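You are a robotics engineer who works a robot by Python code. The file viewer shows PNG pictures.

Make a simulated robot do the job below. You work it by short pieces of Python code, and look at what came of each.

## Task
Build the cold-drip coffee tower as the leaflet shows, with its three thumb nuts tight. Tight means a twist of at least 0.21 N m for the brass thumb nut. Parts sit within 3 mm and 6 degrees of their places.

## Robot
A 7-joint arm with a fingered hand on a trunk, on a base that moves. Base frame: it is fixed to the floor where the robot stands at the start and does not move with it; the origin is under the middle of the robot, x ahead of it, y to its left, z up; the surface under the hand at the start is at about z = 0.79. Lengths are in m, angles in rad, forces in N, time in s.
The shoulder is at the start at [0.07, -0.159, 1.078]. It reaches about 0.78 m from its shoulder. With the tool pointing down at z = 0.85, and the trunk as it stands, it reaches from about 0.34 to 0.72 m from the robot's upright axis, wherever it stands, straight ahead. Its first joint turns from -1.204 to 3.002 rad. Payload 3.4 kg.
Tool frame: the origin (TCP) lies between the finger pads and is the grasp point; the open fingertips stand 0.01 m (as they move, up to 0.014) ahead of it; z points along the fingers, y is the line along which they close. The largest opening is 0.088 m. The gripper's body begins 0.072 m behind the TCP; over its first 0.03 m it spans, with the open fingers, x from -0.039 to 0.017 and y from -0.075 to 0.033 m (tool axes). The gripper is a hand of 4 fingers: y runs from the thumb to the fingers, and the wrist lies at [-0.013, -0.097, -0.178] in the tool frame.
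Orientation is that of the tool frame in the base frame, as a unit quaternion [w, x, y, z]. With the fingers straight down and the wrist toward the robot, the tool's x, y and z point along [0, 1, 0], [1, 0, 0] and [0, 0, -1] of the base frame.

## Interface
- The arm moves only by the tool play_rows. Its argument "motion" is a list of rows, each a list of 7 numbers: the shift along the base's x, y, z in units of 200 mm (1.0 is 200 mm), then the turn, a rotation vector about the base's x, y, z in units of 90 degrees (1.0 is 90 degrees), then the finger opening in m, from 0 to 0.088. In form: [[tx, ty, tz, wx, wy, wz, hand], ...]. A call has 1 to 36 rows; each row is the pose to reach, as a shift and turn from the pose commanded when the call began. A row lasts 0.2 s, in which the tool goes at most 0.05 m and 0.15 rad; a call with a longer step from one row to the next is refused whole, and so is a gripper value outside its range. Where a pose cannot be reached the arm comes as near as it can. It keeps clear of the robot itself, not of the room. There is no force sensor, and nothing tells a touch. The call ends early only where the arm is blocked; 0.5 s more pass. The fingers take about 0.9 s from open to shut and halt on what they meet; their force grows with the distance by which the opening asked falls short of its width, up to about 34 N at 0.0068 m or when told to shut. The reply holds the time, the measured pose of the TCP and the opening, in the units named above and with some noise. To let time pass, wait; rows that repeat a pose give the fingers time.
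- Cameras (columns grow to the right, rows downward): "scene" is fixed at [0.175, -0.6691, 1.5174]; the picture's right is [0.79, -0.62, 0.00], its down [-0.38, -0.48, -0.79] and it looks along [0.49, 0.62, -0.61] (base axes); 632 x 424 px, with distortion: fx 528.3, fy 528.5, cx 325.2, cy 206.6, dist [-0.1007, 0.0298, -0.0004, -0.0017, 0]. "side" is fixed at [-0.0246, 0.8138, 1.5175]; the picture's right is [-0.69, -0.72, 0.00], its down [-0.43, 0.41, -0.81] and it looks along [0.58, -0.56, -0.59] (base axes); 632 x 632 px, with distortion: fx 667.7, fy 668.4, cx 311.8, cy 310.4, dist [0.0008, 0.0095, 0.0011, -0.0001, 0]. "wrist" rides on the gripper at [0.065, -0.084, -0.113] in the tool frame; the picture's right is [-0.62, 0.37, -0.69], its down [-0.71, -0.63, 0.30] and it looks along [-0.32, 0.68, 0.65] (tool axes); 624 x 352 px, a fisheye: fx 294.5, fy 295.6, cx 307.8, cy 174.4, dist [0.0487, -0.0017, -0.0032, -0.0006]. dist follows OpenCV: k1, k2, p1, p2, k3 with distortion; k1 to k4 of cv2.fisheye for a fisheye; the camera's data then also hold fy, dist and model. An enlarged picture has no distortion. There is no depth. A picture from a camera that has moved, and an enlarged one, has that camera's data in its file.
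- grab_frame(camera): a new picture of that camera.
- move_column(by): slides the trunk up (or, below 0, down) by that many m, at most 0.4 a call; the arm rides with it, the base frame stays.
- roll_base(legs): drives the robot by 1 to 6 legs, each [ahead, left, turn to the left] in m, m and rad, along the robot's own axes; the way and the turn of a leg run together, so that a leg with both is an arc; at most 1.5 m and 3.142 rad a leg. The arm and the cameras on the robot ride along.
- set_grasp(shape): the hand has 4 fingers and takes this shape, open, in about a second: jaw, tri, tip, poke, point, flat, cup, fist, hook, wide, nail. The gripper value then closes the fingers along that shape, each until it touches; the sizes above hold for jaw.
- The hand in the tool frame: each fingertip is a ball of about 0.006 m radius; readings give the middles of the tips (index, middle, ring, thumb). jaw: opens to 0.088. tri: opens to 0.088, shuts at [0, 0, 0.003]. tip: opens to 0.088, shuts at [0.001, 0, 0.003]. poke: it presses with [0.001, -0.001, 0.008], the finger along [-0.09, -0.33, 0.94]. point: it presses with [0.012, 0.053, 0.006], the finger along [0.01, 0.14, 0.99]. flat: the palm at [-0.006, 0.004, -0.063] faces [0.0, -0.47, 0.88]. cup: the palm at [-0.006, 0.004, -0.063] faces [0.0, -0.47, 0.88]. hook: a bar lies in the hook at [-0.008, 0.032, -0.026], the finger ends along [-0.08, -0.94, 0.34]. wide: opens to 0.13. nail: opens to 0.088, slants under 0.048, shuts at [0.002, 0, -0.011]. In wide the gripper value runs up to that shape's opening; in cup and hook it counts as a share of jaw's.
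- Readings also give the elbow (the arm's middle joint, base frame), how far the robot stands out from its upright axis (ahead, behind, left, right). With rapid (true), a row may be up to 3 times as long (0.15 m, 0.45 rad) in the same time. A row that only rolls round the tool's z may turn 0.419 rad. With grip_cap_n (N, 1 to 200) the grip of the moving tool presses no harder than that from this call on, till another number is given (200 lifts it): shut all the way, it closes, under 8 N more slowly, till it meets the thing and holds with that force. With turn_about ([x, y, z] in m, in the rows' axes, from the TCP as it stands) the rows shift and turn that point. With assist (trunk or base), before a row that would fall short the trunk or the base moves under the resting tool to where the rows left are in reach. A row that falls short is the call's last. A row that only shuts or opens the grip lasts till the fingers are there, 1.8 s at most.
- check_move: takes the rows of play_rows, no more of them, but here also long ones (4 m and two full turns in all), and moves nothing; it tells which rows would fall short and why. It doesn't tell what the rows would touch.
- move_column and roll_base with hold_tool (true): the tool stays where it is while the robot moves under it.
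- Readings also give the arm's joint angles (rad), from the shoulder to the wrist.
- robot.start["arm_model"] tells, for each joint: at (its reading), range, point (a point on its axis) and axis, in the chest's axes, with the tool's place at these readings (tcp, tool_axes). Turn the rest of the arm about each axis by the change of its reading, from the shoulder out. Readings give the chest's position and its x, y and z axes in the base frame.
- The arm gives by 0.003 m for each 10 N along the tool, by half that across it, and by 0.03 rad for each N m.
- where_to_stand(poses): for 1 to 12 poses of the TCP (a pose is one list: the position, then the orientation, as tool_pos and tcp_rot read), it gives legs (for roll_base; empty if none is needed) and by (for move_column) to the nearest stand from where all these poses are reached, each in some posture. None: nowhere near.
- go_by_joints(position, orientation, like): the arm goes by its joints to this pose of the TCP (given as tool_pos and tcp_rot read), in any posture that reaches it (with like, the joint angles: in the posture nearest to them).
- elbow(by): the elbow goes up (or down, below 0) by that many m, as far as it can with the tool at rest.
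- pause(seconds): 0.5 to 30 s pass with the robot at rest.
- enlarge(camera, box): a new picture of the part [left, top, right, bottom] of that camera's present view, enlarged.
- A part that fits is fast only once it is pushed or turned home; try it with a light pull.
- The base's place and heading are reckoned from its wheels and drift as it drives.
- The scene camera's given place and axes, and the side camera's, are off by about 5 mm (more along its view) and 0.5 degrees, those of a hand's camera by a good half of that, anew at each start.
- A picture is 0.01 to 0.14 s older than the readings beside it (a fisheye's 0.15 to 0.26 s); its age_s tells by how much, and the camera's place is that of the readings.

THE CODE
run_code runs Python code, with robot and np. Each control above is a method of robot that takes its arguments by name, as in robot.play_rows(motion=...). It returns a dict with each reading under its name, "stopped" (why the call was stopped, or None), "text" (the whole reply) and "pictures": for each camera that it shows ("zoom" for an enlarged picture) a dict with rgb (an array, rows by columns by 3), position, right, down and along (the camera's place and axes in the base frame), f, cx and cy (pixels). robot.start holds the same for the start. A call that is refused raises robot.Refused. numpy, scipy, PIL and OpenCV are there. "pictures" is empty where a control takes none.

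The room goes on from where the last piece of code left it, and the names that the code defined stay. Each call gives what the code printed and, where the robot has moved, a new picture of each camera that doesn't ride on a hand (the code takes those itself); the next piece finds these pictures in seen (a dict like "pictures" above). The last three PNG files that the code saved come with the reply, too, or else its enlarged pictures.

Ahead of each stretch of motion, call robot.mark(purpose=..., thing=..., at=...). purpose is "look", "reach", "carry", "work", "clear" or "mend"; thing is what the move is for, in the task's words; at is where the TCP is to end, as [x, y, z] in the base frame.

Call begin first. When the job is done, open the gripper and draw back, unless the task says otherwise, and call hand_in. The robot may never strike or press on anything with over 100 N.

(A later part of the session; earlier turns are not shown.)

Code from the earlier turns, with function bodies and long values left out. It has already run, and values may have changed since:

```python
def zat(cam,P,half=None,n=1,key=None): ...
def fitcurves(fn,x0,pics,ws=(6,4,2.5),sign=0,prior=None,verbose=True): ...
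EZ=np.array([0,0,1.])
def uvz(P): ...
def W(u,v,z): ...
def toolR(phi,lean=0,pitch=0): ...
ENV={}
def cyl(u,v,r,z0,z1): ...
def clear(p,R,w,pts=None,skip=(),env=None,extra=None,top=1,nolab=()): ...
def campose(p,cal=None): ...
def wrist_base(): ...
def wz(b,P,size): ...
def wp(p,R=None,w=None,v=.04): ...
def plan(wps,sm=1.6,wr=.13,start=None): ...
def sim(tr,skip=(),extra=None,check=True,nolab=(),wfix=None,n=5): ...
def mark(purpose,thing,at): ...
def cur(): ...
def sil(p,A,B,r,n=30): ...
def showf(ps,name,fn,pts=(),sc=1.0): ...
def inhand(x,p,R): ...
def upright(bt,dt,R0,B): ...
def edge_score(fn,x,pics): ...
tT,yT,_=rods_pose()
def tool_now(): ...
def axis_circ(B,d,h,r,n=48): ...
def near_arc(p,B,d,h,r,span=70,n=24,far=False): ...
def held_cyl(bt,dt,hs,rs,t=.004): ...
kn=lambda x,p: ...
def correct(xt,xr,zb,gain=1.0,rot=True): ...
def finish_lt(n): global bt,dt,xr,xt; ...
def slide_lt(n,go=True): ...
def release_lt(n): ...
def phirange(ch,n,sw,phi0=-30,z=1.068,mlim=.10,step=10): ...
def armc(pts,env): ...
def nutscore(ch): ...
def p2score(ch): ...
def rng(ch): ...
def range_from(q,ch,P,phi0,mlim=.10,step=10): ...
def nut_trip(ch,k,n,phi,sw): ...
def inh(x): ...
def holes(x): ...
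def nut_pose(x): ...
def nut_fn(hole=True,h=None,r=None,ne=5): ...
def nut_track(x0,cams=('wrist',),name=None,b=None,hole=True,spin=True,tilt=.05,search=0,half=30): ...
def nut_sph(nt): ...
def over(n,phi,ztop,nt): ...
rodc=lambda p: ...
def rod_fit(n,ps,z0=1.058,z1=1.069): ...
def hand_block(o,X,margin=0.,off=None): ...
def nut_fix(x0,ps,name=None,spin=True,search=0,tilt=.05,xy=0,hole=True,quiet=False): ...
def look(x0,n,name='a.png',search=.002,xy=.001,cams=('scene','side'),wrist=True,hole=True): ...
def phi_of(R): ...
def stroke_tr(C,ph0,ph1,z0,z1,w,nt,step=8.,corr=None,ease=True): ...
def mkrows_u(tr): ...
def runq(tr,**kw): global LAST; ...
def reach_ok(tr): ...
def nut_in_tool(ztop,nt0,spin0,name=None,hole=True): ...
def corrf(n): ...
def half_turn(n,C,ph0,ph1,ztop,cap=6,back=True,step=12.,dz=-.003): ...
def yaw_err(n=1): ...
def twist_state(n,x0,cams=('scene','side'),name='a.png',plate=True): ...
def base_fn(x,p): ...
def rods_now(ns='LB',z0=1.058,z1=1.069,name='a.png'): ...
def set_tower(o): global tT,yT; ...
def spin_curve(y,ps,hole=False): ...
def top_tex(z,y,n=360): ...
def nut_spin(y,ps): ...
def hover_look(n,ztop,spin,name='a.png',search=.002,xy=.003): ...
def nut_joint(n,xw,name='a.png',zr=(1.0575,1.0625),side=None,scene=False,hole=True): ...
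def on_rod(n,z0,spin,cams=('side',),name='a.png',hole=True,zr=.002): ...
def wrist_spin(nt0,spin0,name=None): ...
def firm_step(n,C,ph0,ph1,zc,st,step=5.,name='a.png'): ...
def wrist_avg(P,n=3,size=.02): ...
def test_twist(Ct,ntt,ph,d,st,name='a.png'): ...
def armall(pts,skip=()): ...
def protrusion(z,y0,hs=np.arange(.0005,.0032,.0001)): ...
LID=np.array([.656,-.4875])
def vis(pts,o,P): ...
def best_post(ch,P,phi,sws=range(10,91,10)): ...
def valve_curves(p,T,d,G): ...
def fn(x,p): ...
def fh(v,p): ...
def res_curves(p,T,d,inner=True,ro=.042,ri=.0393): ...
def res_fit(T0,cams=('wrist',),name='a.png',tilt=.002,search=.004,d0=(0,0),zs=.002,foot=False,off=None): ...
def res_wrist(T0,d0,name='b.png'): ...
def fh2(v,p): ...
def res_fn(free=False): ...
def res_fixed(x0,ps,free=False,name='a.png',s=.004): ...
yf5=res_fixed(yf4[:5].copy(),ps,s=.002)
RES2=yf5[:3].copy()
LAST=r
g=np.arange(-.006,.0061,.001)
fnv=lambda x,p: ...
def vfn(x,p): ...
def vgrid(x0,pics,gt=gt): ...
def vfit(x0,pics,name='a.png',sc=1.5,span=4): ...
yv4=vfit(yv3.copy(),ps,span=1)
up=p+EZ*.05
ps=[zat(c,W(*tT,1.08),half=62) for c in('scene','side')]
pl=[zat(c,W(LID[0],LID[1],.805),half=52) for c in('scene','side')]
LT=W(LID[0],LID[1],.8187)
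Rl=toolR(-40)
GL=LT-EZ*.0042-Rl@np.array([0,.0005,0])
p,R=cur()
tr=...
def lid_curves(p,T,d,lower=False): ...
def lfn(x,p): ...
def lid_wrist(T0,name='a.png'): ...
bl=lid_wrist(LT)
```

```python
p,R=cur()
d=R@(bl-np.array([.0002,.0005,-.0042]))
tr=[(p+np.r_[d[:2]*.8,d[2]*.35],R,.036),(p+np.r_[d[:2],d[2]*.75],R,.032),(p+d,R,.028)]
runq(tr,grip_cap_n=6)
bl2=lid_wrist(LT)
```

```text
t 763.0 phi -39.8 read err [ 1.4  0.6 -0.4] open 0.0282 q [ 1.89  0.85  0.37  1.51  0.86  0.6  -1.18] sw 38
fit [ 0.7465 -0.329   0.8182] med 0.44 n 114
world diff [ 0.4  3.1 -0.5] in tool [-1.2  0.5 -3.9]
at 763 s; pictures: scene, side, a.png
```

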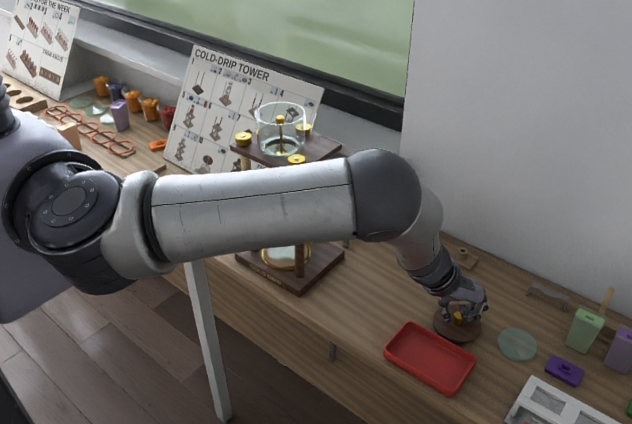

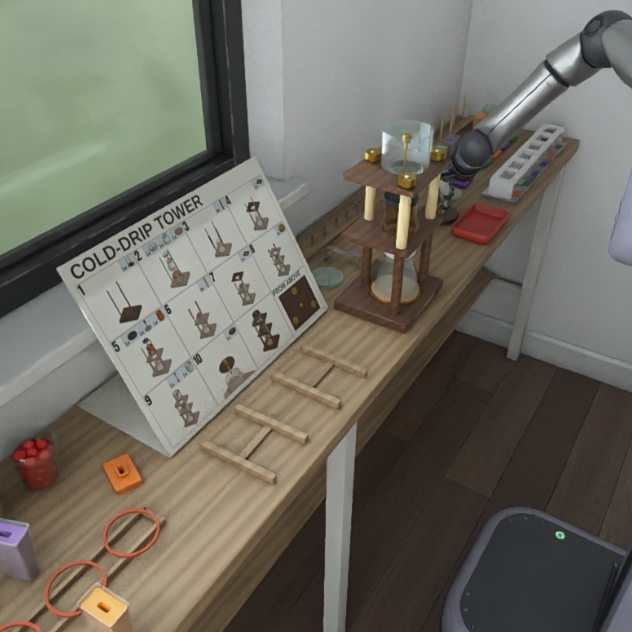

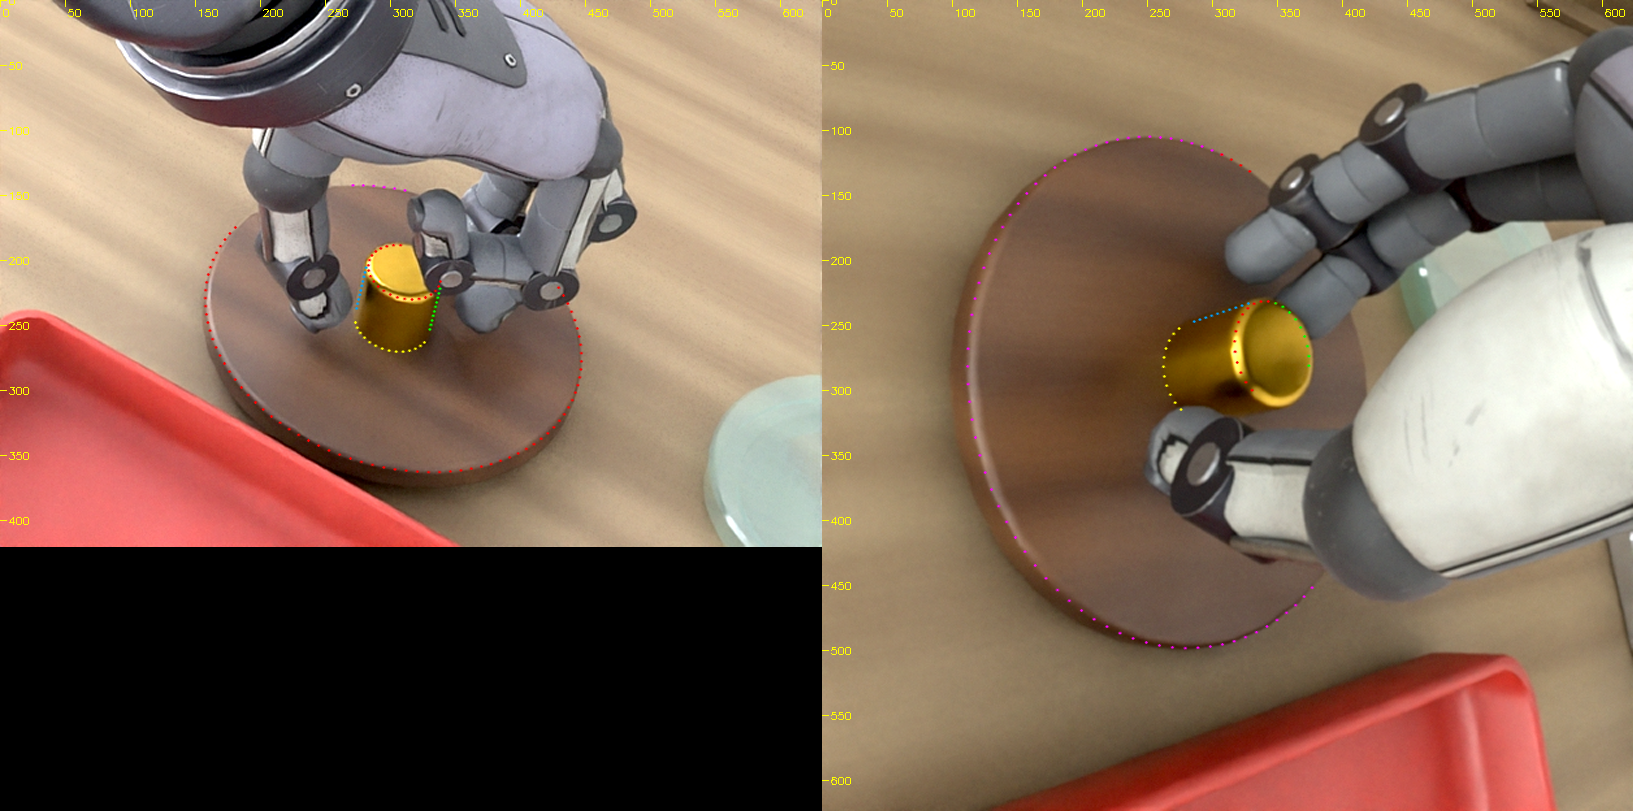

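```python
p,R=cur()
runq([(p,R,0.0)],grip_cap_n=6)
print(LAST['fingertips'])
mark('carry','wooden lid',RES2+EZ*.020)
tr=[(p+EZ*d,R,0.) for d in (.004,.012,.024,.04)]
runq(tr,grip_cap_n=6)
print(LAST['fingertips'])
pt,Rt=tool_now(); T=pt+Rt@np.array([0,.0005,-.0039])
b=wrist_base(); zw=wz(b,T-EZ*.012,.058)
def lgrid(x0,pics,span=8,step=1):
    gt=np.radians(np.arange(-span,span+.1,step)); d0=np.r_[x0[3:5],1.]; d0/=np.linalg.norm(d0); C=x0[:3]-d0*.007; best=[]
    for i in gt:
        for j in gt:
            d=np.r_[x0[3:5]+[i,j],1.]; d/=np.linalg.norm(d); x=np.r_[C+d*.007,d[:2]/d[2]]; best.append((edge_score(lfn,x,pics),tuple(x)))
    return np.array(max(best)[1])
def lfit(x0,pics,span=6,s=.002):
    for p in pics: p.pop('lseg',None); lfn(x0,p)
    g3=np.arange(-s,s+1e-5,.001); x=x0.copy()
    for k in range(2):
        x=np.array(max((edge_score(lfn,x+[a,b_,c,0,0],pics),tuple(x+[a,b_,c,0,0])) for a in g3 for b_ in g3 for c in g3)[1])
        x=lgrid(x,pics,span if k==0 else 2,1 if k==0 else .5)
    return fitcurves(lfn,x,pics,ws=(5,4,3,2))
xl=lfit(np.r_[T,0,0],[zw])
btl,dtl=inhand(xl,pt,Rt); print(np.round(btl*1e3,1),np.round(np.degrees(dtl[:2]),1))
ps=[zat(c,T,half=52) for c in('scene','side')]
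showf(ps+[zw],'a.png',lambda p:lfn(xl,p) if p['cam']=='wrist' else [],sc=1.0)
```

```text
t 764.6 phi -39.8 read err [ 1.2  0.2 -0.4] open 0.0119 q [ 1.89  0.85  0.36  1.51  0.86  0.6  -1.18] sw 38
[[0.008, 0.0091, 0.0024], [-0.0066, 0.0111, 0.0035], [-0.0206, -0.0056, -0.0505], [0.0001, -0.0144, 0.0019]]
t 766.0 phi -39.8 read err [-1.2  1.   0.9] open 0.0105 q [ 2.03  0.9   0.34  1.6   0.93  0.65 -1.29] sw 42
[[0.008, 0.0091, 0.0024], [-0.0079, 0.0117, 0.0028], [-0.0215, -0.0039, -0.054], [0.0003, -0.0125, 0.0031]]
fit [ 0.7429 -0.3304  0.8616  0.0093 -0.0013] med 0.48 n 115
[-2.1 -0.6 -4.2] [-0.   0.6]
at 766 s; pictures: scene, side, a.png
```

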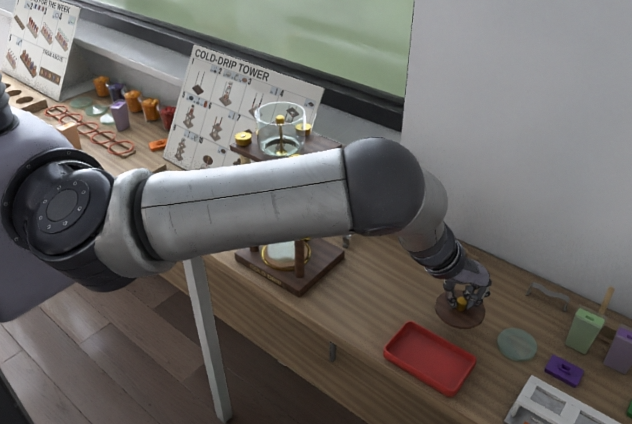

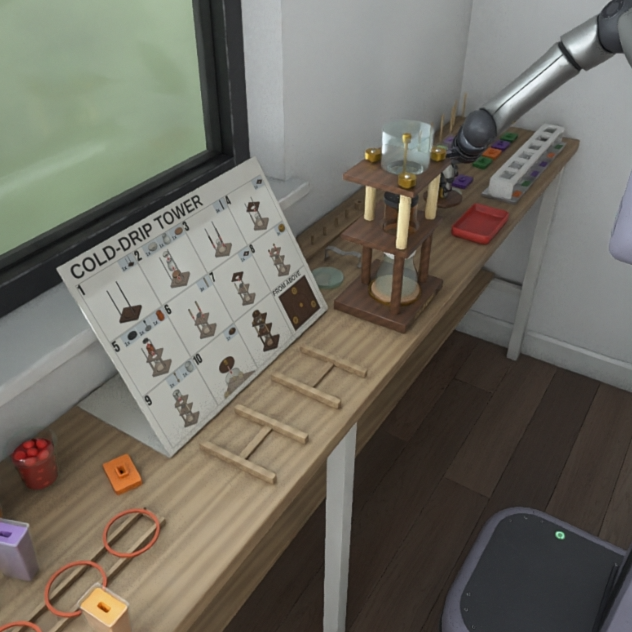

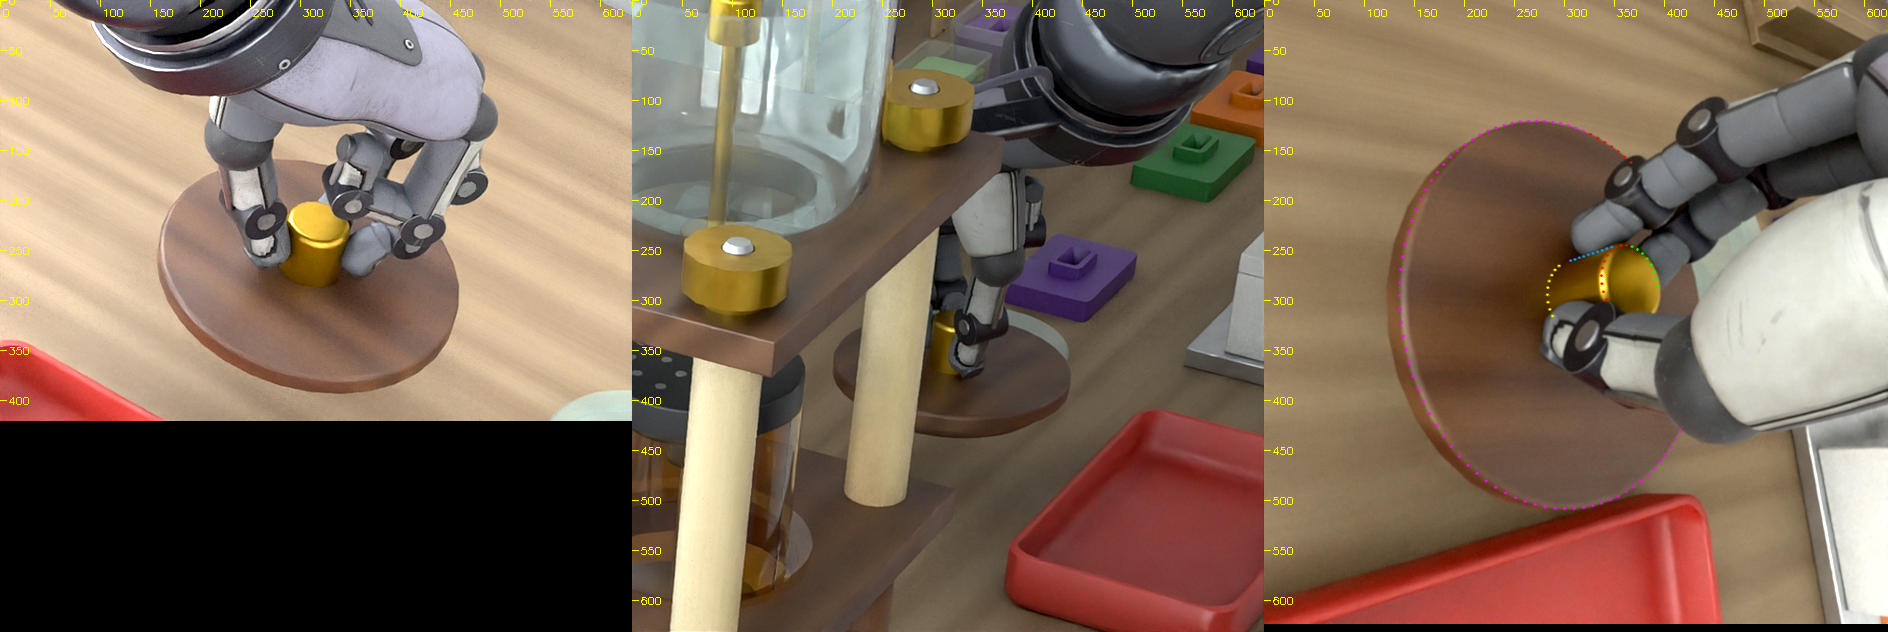

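```python
ENV.pop('lid',None); ENV.pop('lidknob',None)
exl=held_cyl(btl,dtl,[-.021,-.024],[.043,.040])
TH=RES2.copy(); TH[2]=1.1211+.0277+.012
Ph,Rh=upright(btl,dtl,toolR(-38),TH)
wps=[wp(W(.648,-.44,.99),None,0.,v=.035),wp(W(.615,-.29,1.165),Rh,0.,v=.04),wp(W(.597,-.19,1.178),Rh,v=.035),wp(Ph+EZ*.012,Rh,v=.022),wp(Ph,Rh,v=.012)]
tr=plan(wps,sm=2.0); ok=sim(tr,extra=exl,wfix=.014,check=True)
cl=min(clear(p_,R_,.014,extra=exl)[0] for p_,R_,w_ in tr); print(cl)
if ok and cl>.006:
    runq(tr,grip_cap_n=6)
    print(LAST['fingertips'])
    ps=[zat(c,W(*tT,1.125),half=56) for c in('scene','side')]
    pt,Rt=tool_now(); d=Rt@dtl
    yl=lfit(np.r_[pt+Rt@btl,d[:2]/d[2]],ps,span=4,s=.003)
    def lrep(y):
        d=np.r_[y[3:5],1.]; d/=np.linalg.norm(d)
        print('top',np.round(uvz(y[:3]),4),'tilt',np.round(np.degrees(uvz(d)[:2]),2),'underside - rim',np.round(uvz(y[:3]-d*.0277-RES2)*1e3,1))
    lrep(yl)
    showf(ps,'a.png',lambda p:lfn(yl,p),sc=1.5)
```

```text
19 rows; hand [(0.0116, 'res', 'held', 18), (0.0315, 'tray', 'held', 0), (0.0482, 'table', 'held', 0), (0.0514, 'gdisc2', 'held', 0), (0.0604, 'nB', 'held', 18)] arm (0.156, 'rodR', 5) q [ 2.67  0.26  0.86  1.87  1.9   1.32 -1.27] sw 33 e 0.0 limit margin 0.21 (1, 11)
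check: every row is in reach
0.0116
t 770.4 phi -37.9 read err [ 1.   1.  -0.9] open 0.0116 q [ 2.66  0.26  0.86  1.87  1.89  1.31 -1.27] sw 33
[[0.0071, 0.0085, 0.0032], [-0.0079, 0.0117, 0.0028], [-0.0204, -0.0044, -0.0551], [0.0006, -0.0136, 0.0026]]
fit [ 0.604  -0.008   1.1624  0.0318 -0.0327] med 0.46 n 235
top [ 0.5876 -0.14    1.1624] tilt [ 1.37 -2.23] underside - rim [-1.8  0.3 13.6]
at 770 s; pictures: scene, side, a.png
```

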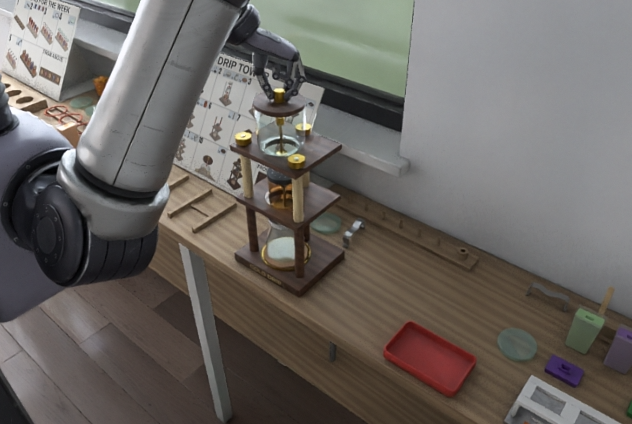

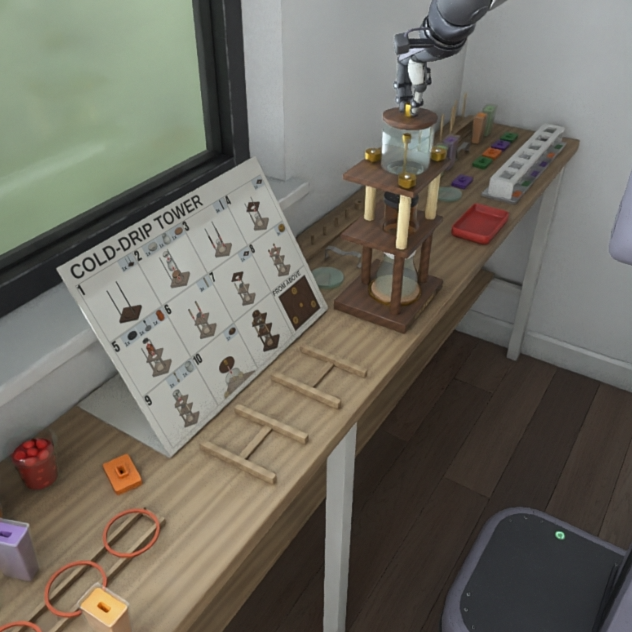

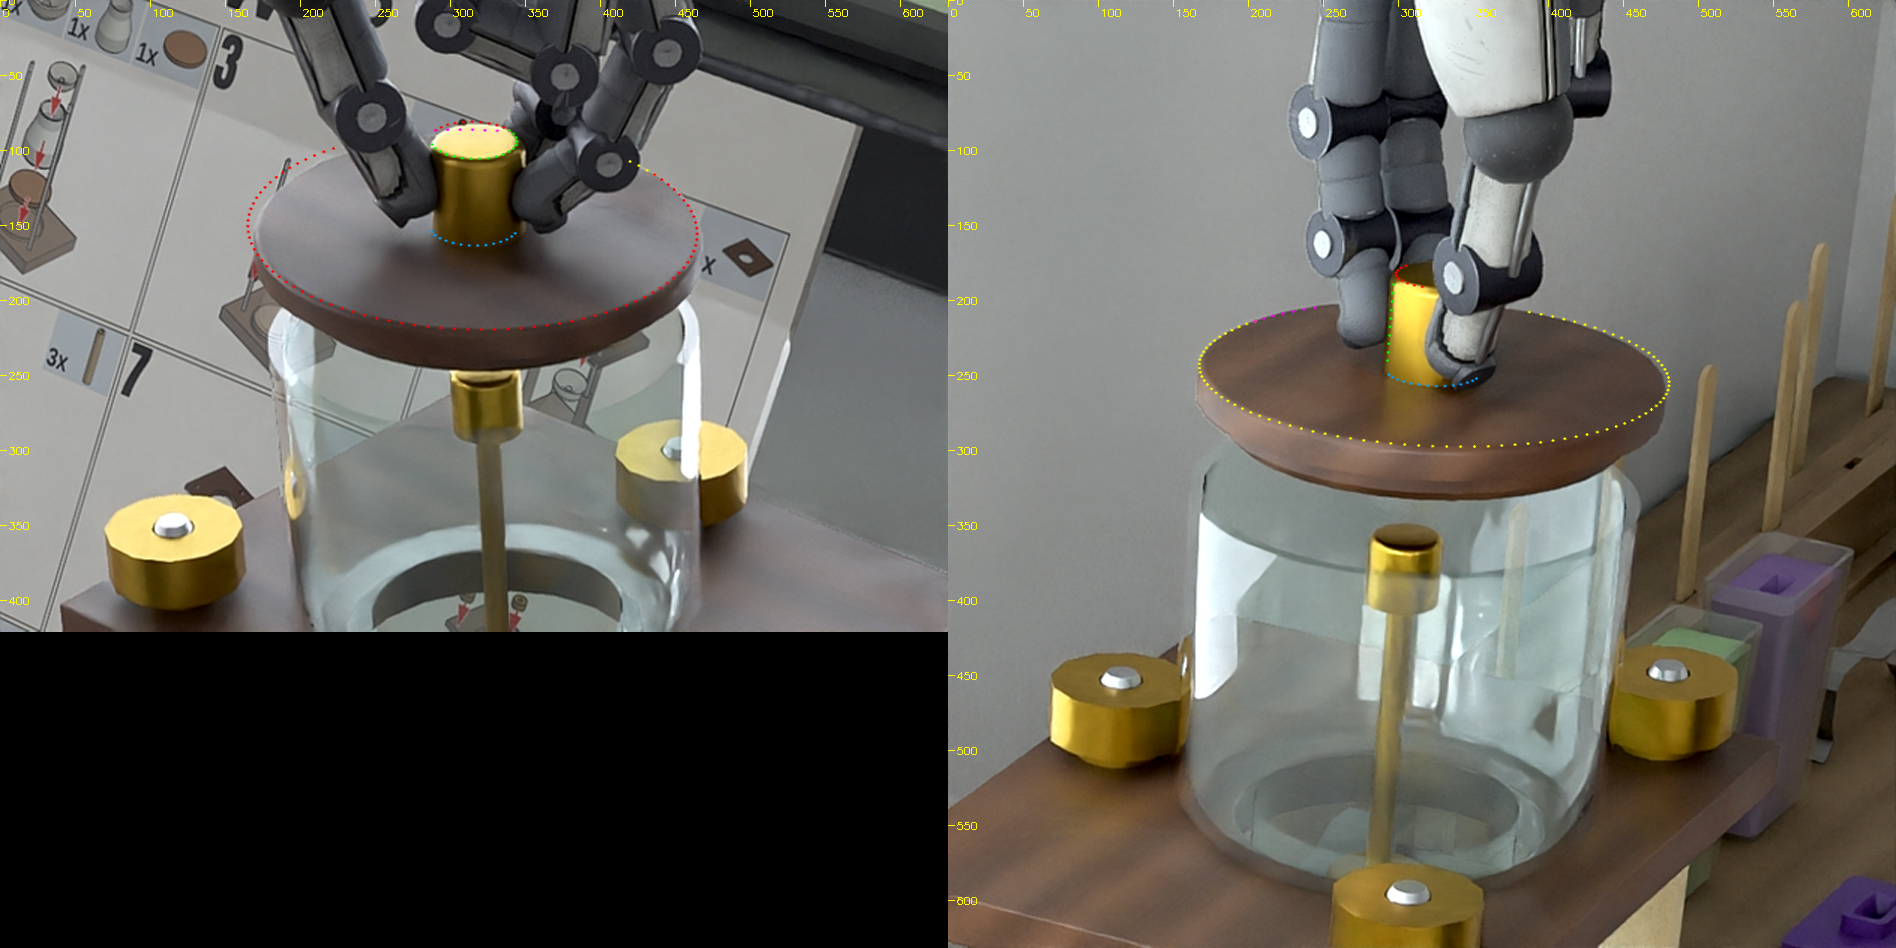

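```python
ps_old=ps
ps=[zat(c,W(*tT,1.125),half=56) for c in('scene','side')]
print([float(np.abs(a['rgb'].astype(float)-b_['rgb']).mean()) for a,b_ in zip(ps,ps_old)])
def lid_curves2(p,T,d,G):
    rl,hk,th=G
    cs=[axis_circ(T,d,0,.0082,n=32)]+sil(p,T-d*.002,T-d*.016,.0085,10)+[near_arc(p,T,d,-hk,.0085,span=70,n=14),axis_circ(T,d,-hk,rl-.0003,n=110)]+sil(p,T-d*(hk+.001),T-d*(hk+th-.001),rl,8)+[near_arc(p,T,d,-hk-th,rl-.0003,span=80,n=50)]
    if 'lseg' not in p:
        o,_=campose(p); p['lseg']=[]
        for i,c in enumerate(cs):
            v=~hand_block(o,c,.001); k=0
            if i==4:  # hidden behind the knob
                q=c-o; q/=np.linalg.norm(q,axis=1)[:,None]
                for h in np.linspace(0,hk,5):
                    s=T-d*h-o; v&=~((np.linalg.norm(np.cross(q,s),axis=1)<.0095)&(np.linalg.norm(c-o,axis=1)>np.linalg.norm(s)))
            while k<len(c):
                j=k
                while j<len(c) and v[j]: j+=1
                if j-k>=4: p['lseg'].append((i,k,j))
                k=j+1
    return [cs[i][k:j] for i,k,j in p['lseg']]
LG=np.array([.043,.0177,.0065])
def lfn2(x,p):
    d=np.r_[x[3:5],1.]; d=d/np.linalg.norm(d); return lid_curves2(p,x[:3],d,x[5:8] if len(x)>5 else LG)
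def lfit2(x0,pics,free=False):
    for p in pics: p.pop('lseg',None); lfn2(x0,p)
    out=[]; rng=np.random.default_rng(0)
    for k in range(14):
        x=x0+np.r_[rng.normal(0,.0008,3),rng.normal(0,.015,2)]*(k>0)
        y=fitcurves(lfn2,np.r_[x,LG] if free else x,pics,ws=(5,3,2),verbose=False); out.append((edge_score(lfn2,y,pics),tuple(y)))
    out.sort(reverse=True)
    for s_,y in out[:4]: print(round(s_,2),np.round(np.array(y[5:])*1e3,1),end=' '); lrep(np.array(y))
    return np.array(out[0][1])
yl2=lfit2(yl,ps,free=True)
showf(ps,'a.png',lambda p:lfn2(yl2,p),sc=1.5)
```

```text
[0.9581892620543813, 0.9363800539443465]
19.09 [42.7 18.1  7.6] top [ 0.5873 -0.1404  1.1622] tilt [ 0.13 -1.59] underside - rim [-1.5 -0.4 13.4]
18.72 [42.5 17.7  8.3] top [ 0.5878 -0.1405  1.1621] tilt [ 0.83 -1.87] underside - rim [-1.3 -0.4 13.3]
18.35 [42.8 17.6  6.4] top [ 0.5879 -0.1404  1.162 ] tilt [ 1.04 -2.03] underside - rim [-1.3 -0.2 13.2]
18.35 [42.7 17.6  6.4] top [ 0.5878 -0.1405  1.162 ] tilt [ 1.01 -2.04] underside - rim [-1.4 -0.3 13.3]
at 770 s; pictures: a.png
```

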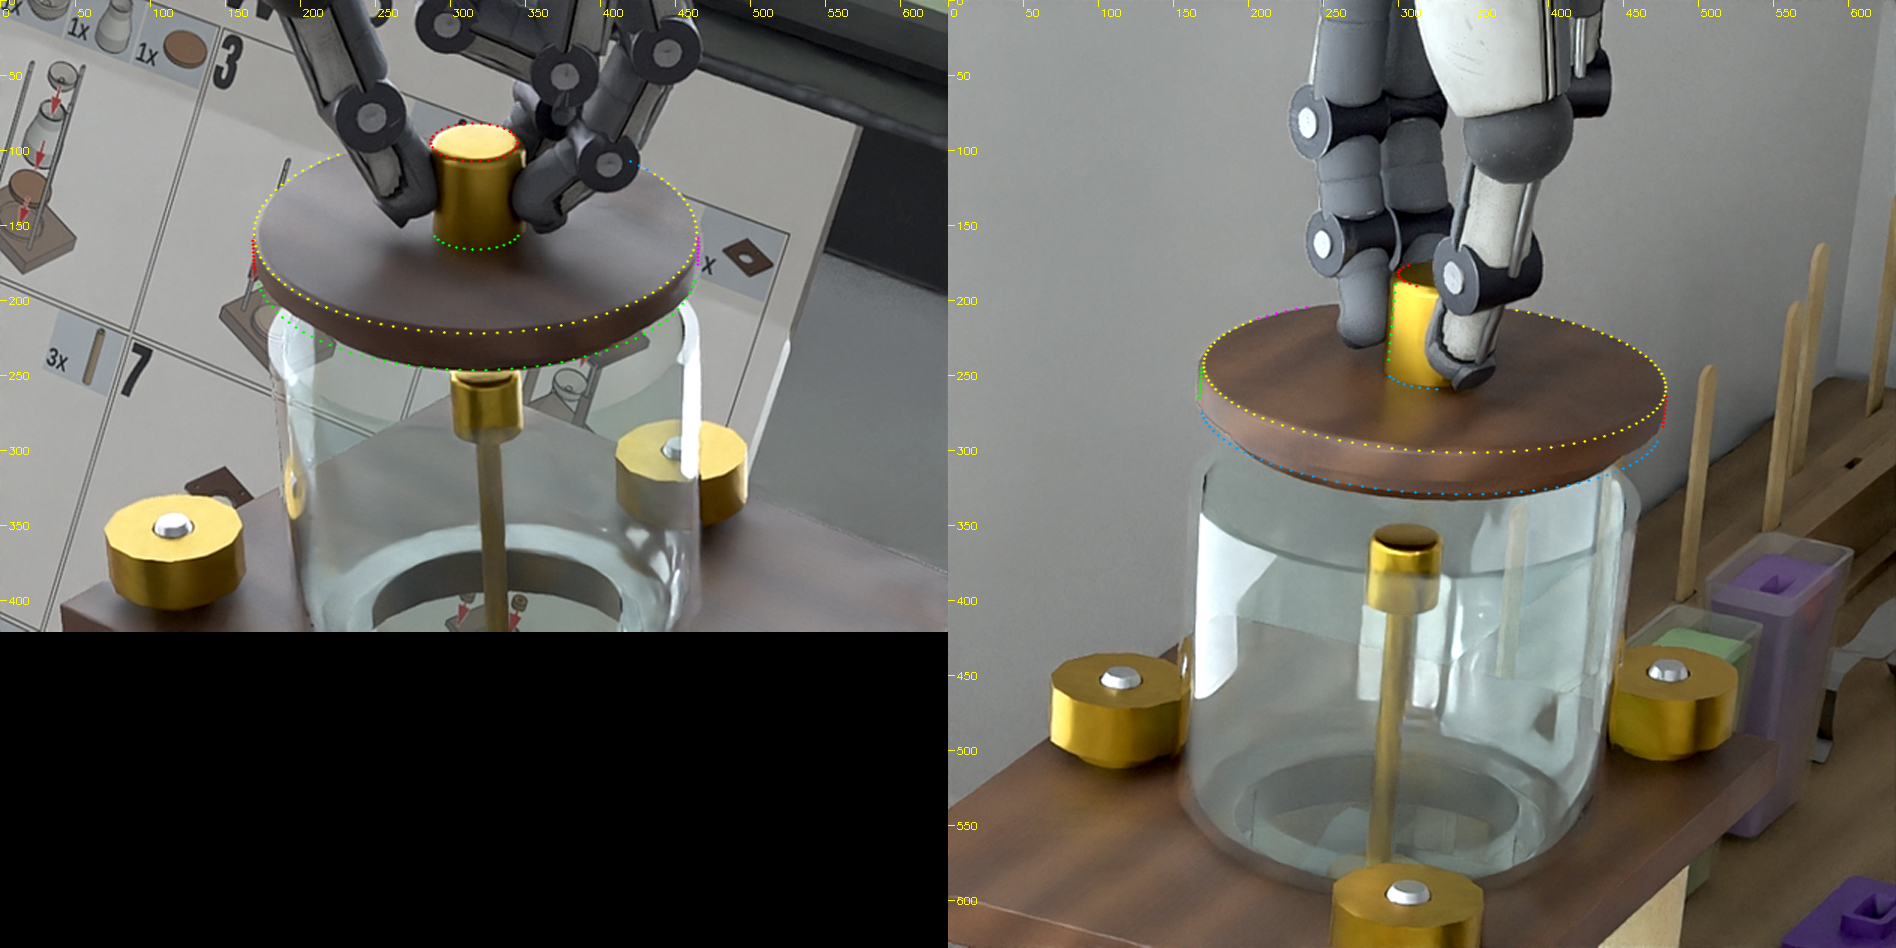

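```python
LG[:]=[.0428,.0177,.006]
def w_dir(a,b_): return (W(a,b_,0)-W(0,0,0))
xt=np.r_[W(.5878,-.1405,1.162),w_dir(*np.radians([.8,-1.9]))[:2]]
P1,R1=correct(xt,RES2,1.1211+.0277+.003)
p,R=cur(); mid=P1.copy(); mid[2]=p[2]-.005
runq([(mid,R1,0.),(P1,R1,0.)],grip_cap_n=6)
ps=[zat(c,W(*tT,1.12),half=56) for c in('scene','side')]
yl3=lfit2(np.r_[RES2[:2],1.1211+.0277+.003,0,0],ps)
showf(ps,'a.png',lambda p:lfn2(yl3,p),sc=1.5)
```

```text
t 771.3 phi -37.9 read err [-0.2  0.9  0.8] open 0.0116 q [ 2.66  0.23  0.85  1.89  1.87  1.31 -1.23] sw 31
19.67 [] top [ 0.589  -0.139   1.1528] tilt [-0.29 -0.02] underside - rim [0.4 0.3 4. ]
19.67 [] top [ 0.589  -0.139   1.1528] tilt [-0.28 -0.04] underside - rim [0.4 0.2 3.9]
19.66 [] top [ 0.589  -0.139   1.1527] tilt [-0.34  0.04] underside - rim [0.5 0.2 3.9]
19.65 [] top [ 0.589  -0.139   1.1527] tilt [-0.28  0.03] underside - rim [0.5 0.2 3.9]
at 771 s; pictures: scene, side, a.png
```

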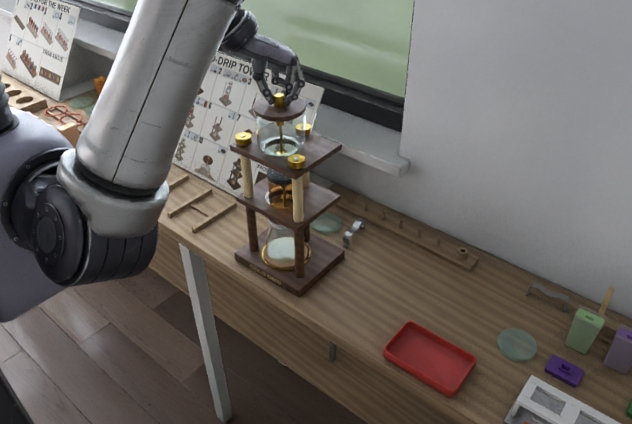

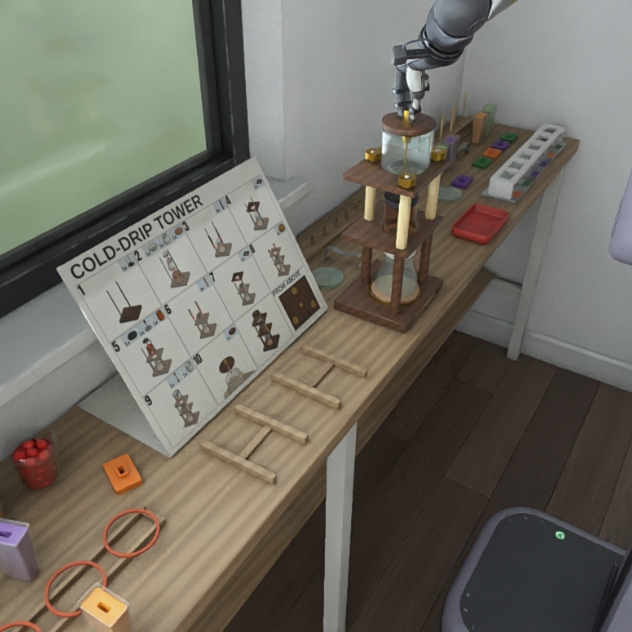

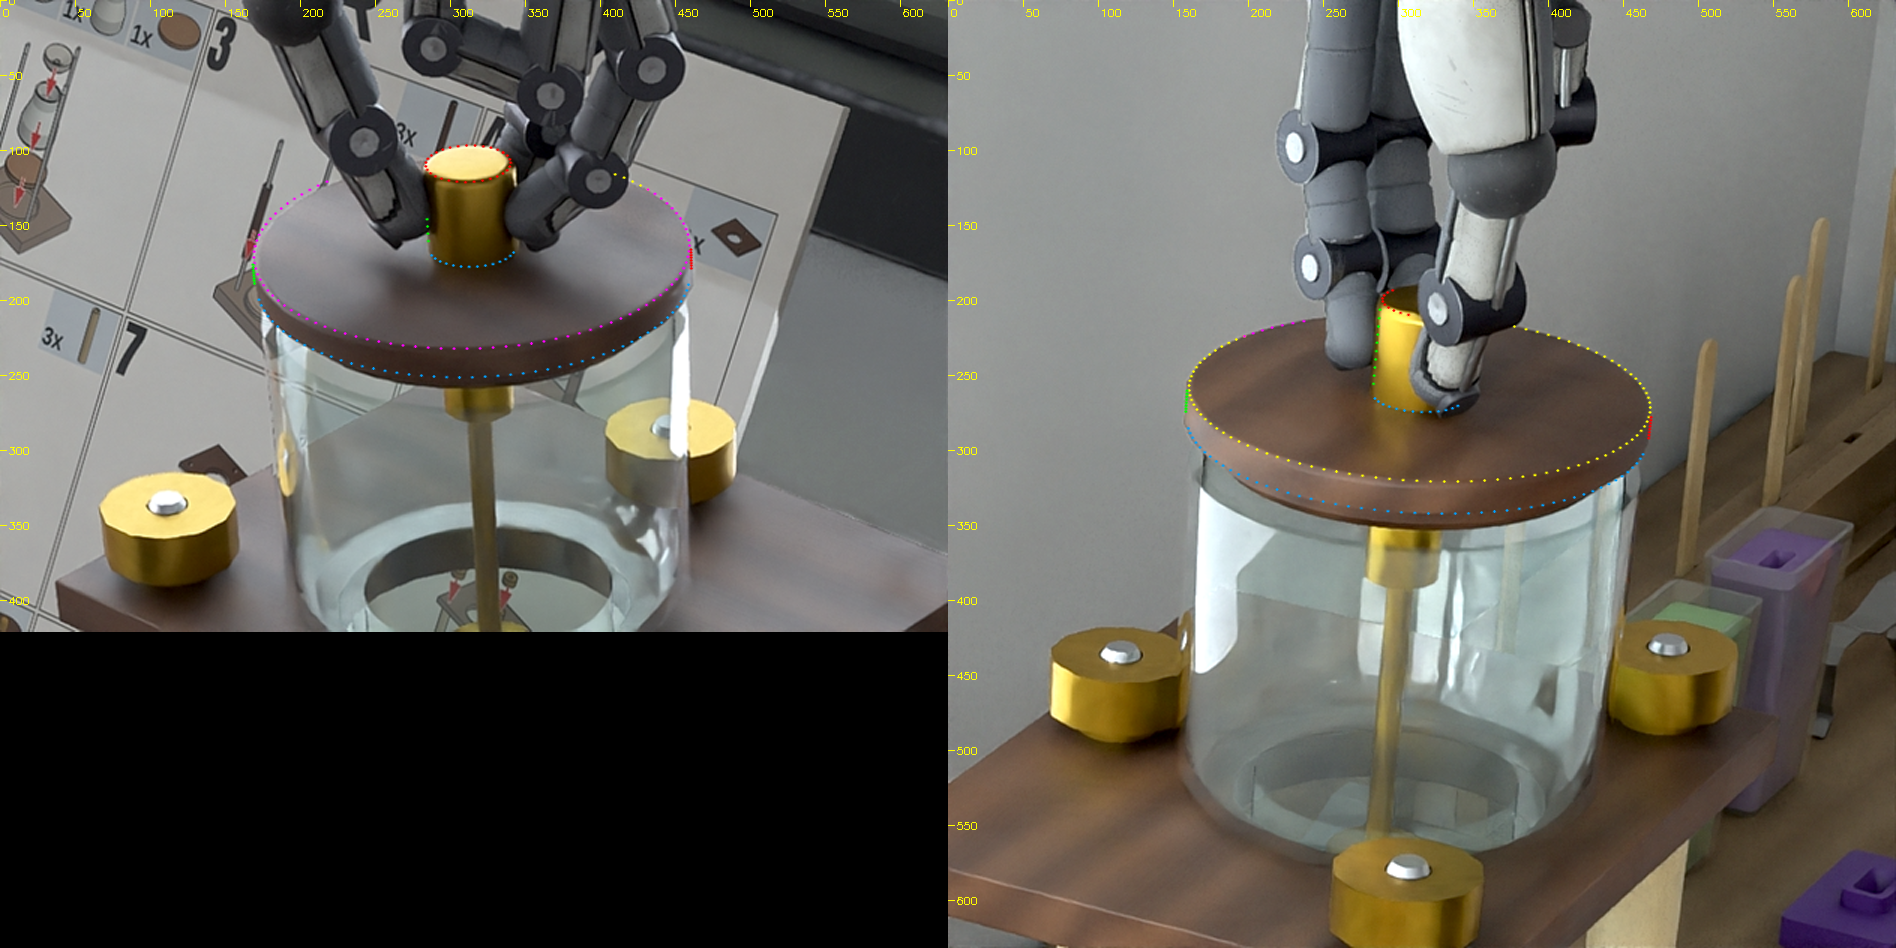

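```python
p,R=cur(); dl=w_dir(-.0006,-.0003)
runq([(p+dl-EZ*d,R,0.) for d in (.003,.0065,.009)],grip_cap_n=6)
ps=[zat(c,W(*tT,1.12),half=56) for c in('scene','side')]
yl4=lfit2(np.r_[RES2[:2],1.1448,0,0],ps)
showf(ps,'a.png',lambda p:lfn2(yl4,p),sc=1.5)
```

```text
t 772.4 phi -37.9 read err [0.6 1.3 1.6] open 0.0116 q [ 2.64  0.23  0.84  1.9   1.85  1.29 -1.21] sw 31
21.02 [] top [ 0.5889 -0.1391  1.1447] tilt [ 0.03 -0.39] underside - rim [ 0.2  0.3 -4.1]
21.0 [] top [ 0.5889 -0.1391  1.1447] tilt [ 0.03 -0.41] underside - rim [ 0.2  0.3 -4.1]
20.87 [] top [ 0.5889 -0.1391  1.1447] tilt [ 0.06 -0.37] underside - rim [ 0.2  0.3 -4.1]
20.83 [] top [ 0.589  -0.1394  1.1446] tilt [ 0.06 -0.31] underside - rim [ 0.3 -0.  -4.2]
at 772 s; pictures: scene, side, a.png
```

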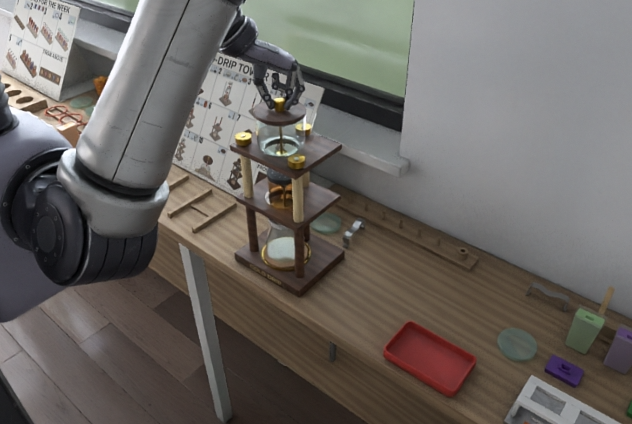

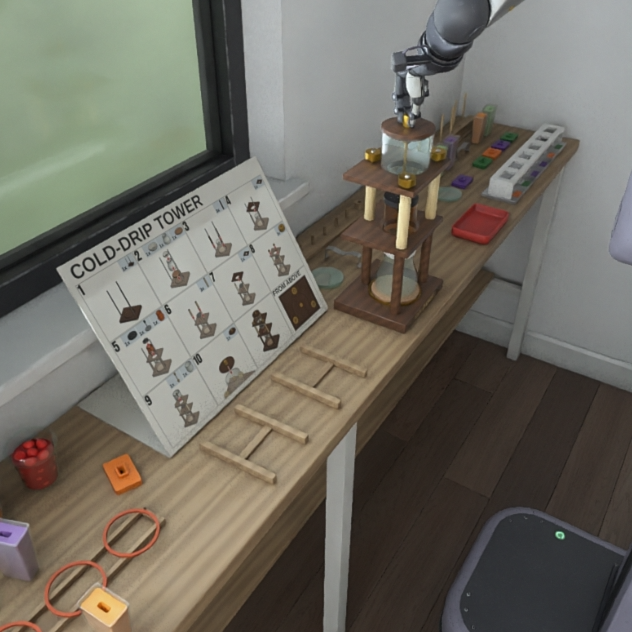

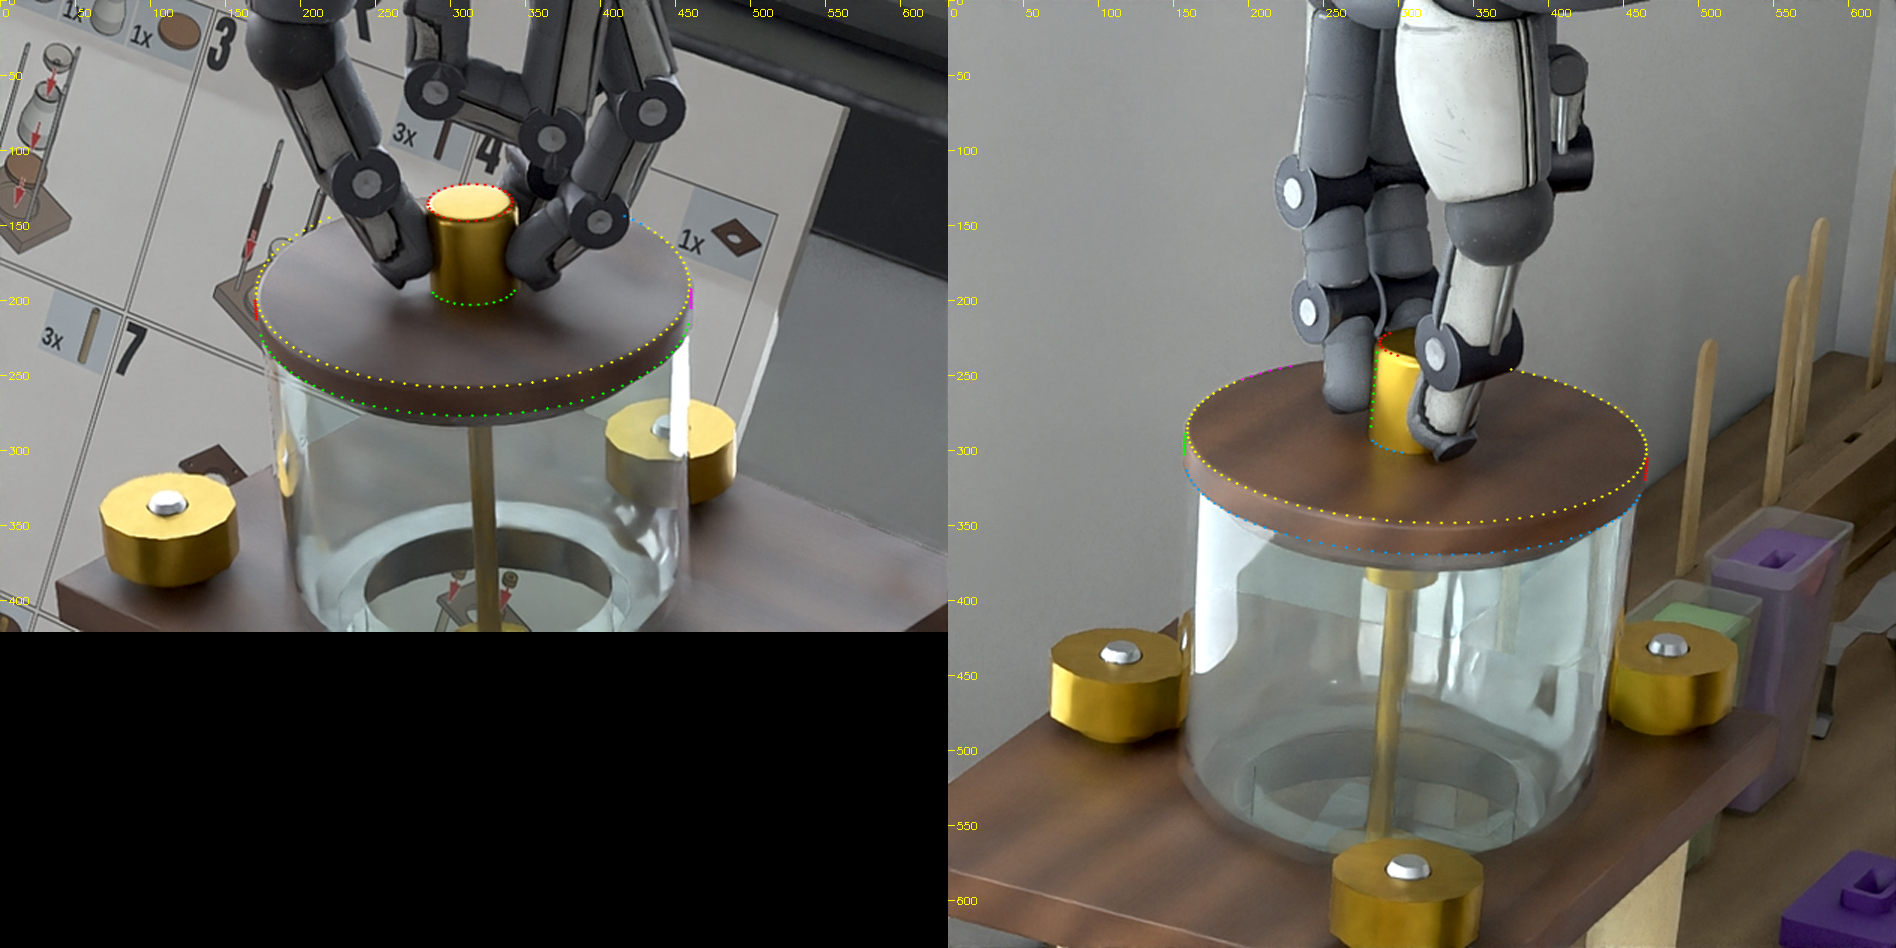

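```python
l2=uvz(yl4[:3]); ENV['lid']=cyl(l2[0],l2[1],.043,1.121,1.127); ENV['lidknob']=cyl(l2[0],l2[1],.0085,1.127,1.145)
p,R=cur()
for tgt,phi in (((.57,-.14,1.245),-38),((.54,-.10,1.23),-32),((.52,-.12,1.22),-30),((.55,-.06,1.22),-25),((.50,-.05,1.20),-20)):
    tr=plan([wp(p+EZ*.035,R,.04,v=.018),wp(W(*tgt),toolR(phi),.07,v=.03)],sm=1.6)
    print(tgt,phi); sim(tr,check=False,n=2); print('   end clearance',clear(tr[-1][0],tr[-1][1],.07))
```

```text
(0.57, -0.14, 1.245) -38
7 rows; hand [(0.0049, 'lid', 'thumb', 0), (0.0107, 'lidknob', 'thumb', 0)] arm (0.202, 'rodL', 0) q [ 2.78  0.31  0.94  1.74  2.02  1.5  -1.45] sw 34 e 0.0001 limit margin 0.18 (1, 6)
   end clearance (0.0923, 'lidknob', 'index')
(0.54, -0.1, 1.23) -32
7 rows; hand [(0.0054, 'lid', 'thumb', 0), (0.0107, 'lidknob', 'thumb', 0)] arm (0.203, 'rodL', 0) q [ 2.79  0.27  1.02  1.83  2.05  1.45 -1.4 ] sw 31 e 0.0001 limit margin 0.17 (1, 6)
   end clearance (0.0755, 'lidknob', 'middle')
(0.52, -0.12, 1.22) -30
7 rows; hand [(0.0059, 'lid', 'thumb', 0), (0.0107, 'lidknob', 'thumb', 0)] arm (0.203, 'rodL', 0) q [ 2.84  0.37  1.02  1.98  2.03  1.42 -1.39] sw 32 e 0.0002 limit margin 0.12 (1, 6)
   end clearance (0.0688, 'lidknob', 'index')
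(0.55, -0.06, 1.22) -25
7 rows; hand [(0.0065, 'lid', 'thumb', 0), (0.0107, 'lidknob', 'thumb', 0)] arm (0.204, 'rodL', 0) q [ 2.73  0.19  1.07  1.77  2.02  1.39 -1.45] sw 31 e 0.0001 limit margin 0.24 (1, 6)
   end clearance (0.0782, 'lidknob', 'middle')
(0.5, -0.05, 1.2) -20
8 rows; hand [(0.0065, 'lid', 'thumb', 0), (0.0107, 'lidknob', 'thumb', 0)] arm (0.204, 'rodL', 0) q [ 2.78  0.23  1.14  1.96  2.04  1.34 -1.36] sw 29 e 0.0002 limit margin 0.18 (1, 7)
   end clearance (0.0748, 'lid', 'middle')
at 772 s; pictures: none, as the robot has not moved
```

```python
p,R=cur(); E=W(.525,-.085,1.235)
mark('clear','wooden lid',E)
runq([(p,R,.036)],grip_cap_n=6)
tr=plan([wp(p+EZ*.04,R,.04,v=.018),wp(E,toolR(-28),.088,v=.03)],sm=1.6)
if sim(tr,check=True,n=2): runq(tr,grip_cap_n=6)
ps=[zat(c,W(*tT,1.11),half=56) for c in('scene','side')]
yl5=lfit2(yl4.copy(),ps)
showf(ps,'a.png',lambda p:lfn2(yl5,p),sc=1.5)
pm=[zat(c,W(*tT,.985),half=52) for c in('scene','side')]
pb=[zat(c,W(*tT,.86),half=56) for c in('scene','side')]
showf(pm,'b.png',lambda p:[],sc=1.5); showf(pb,'c.png',lambda p:[],sc=1.5)
```

```text
t 773.9 phi -37.9 read err [0.5 1.3 1.1] open 0.0358 q [ 2.64  0.23  0.84  1.9   1.85  1.29 -1.21] sw 31
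8 rows; hand [(0.0054, 'lid', 'thumb', 0), (0.0107, 'lidknob', 'thumb', 0)] arm (0.203, 'rodL', 0) q [ 2.81  0.27  1.07  1.85  2.06  1.45 -1.42] sw 30 e 0.0001 limit margin 0.16 (1, 7)
check: every row is in reach
t 775.9 phi -27.8 read err [1.  0.3 0.1] open 0.0873 q [ 2.72  0.31  1.17  1.85  1.98  1.53 -1.38] sw 37
25.66 [] top [ 0.589  -0.1393  1.1448] tilt [ 0.09 -0.22] underside - rim [ 0.3  0.  -4. ]
25.6 [] top [ 0.5891 -0.1395  1.1447] tilt [ 0.11 -0.11] underside - rim [ 0.3 -0.2 -4.1]
25.59 [] top [ 0.5891 -0.1395  1.1447] tilt [ 0.11 -0.12] underside - rim [ 0.3 -0.2 -4.1]
25.55 [] top [ 0.5891 -0.1394  1.1447] tilt [ 0.12 -0.14] underside - rim [ 0.3 -0.1 -4.1]
at 776 s; pictures: scene, side, a.png, b.png, c.png
```

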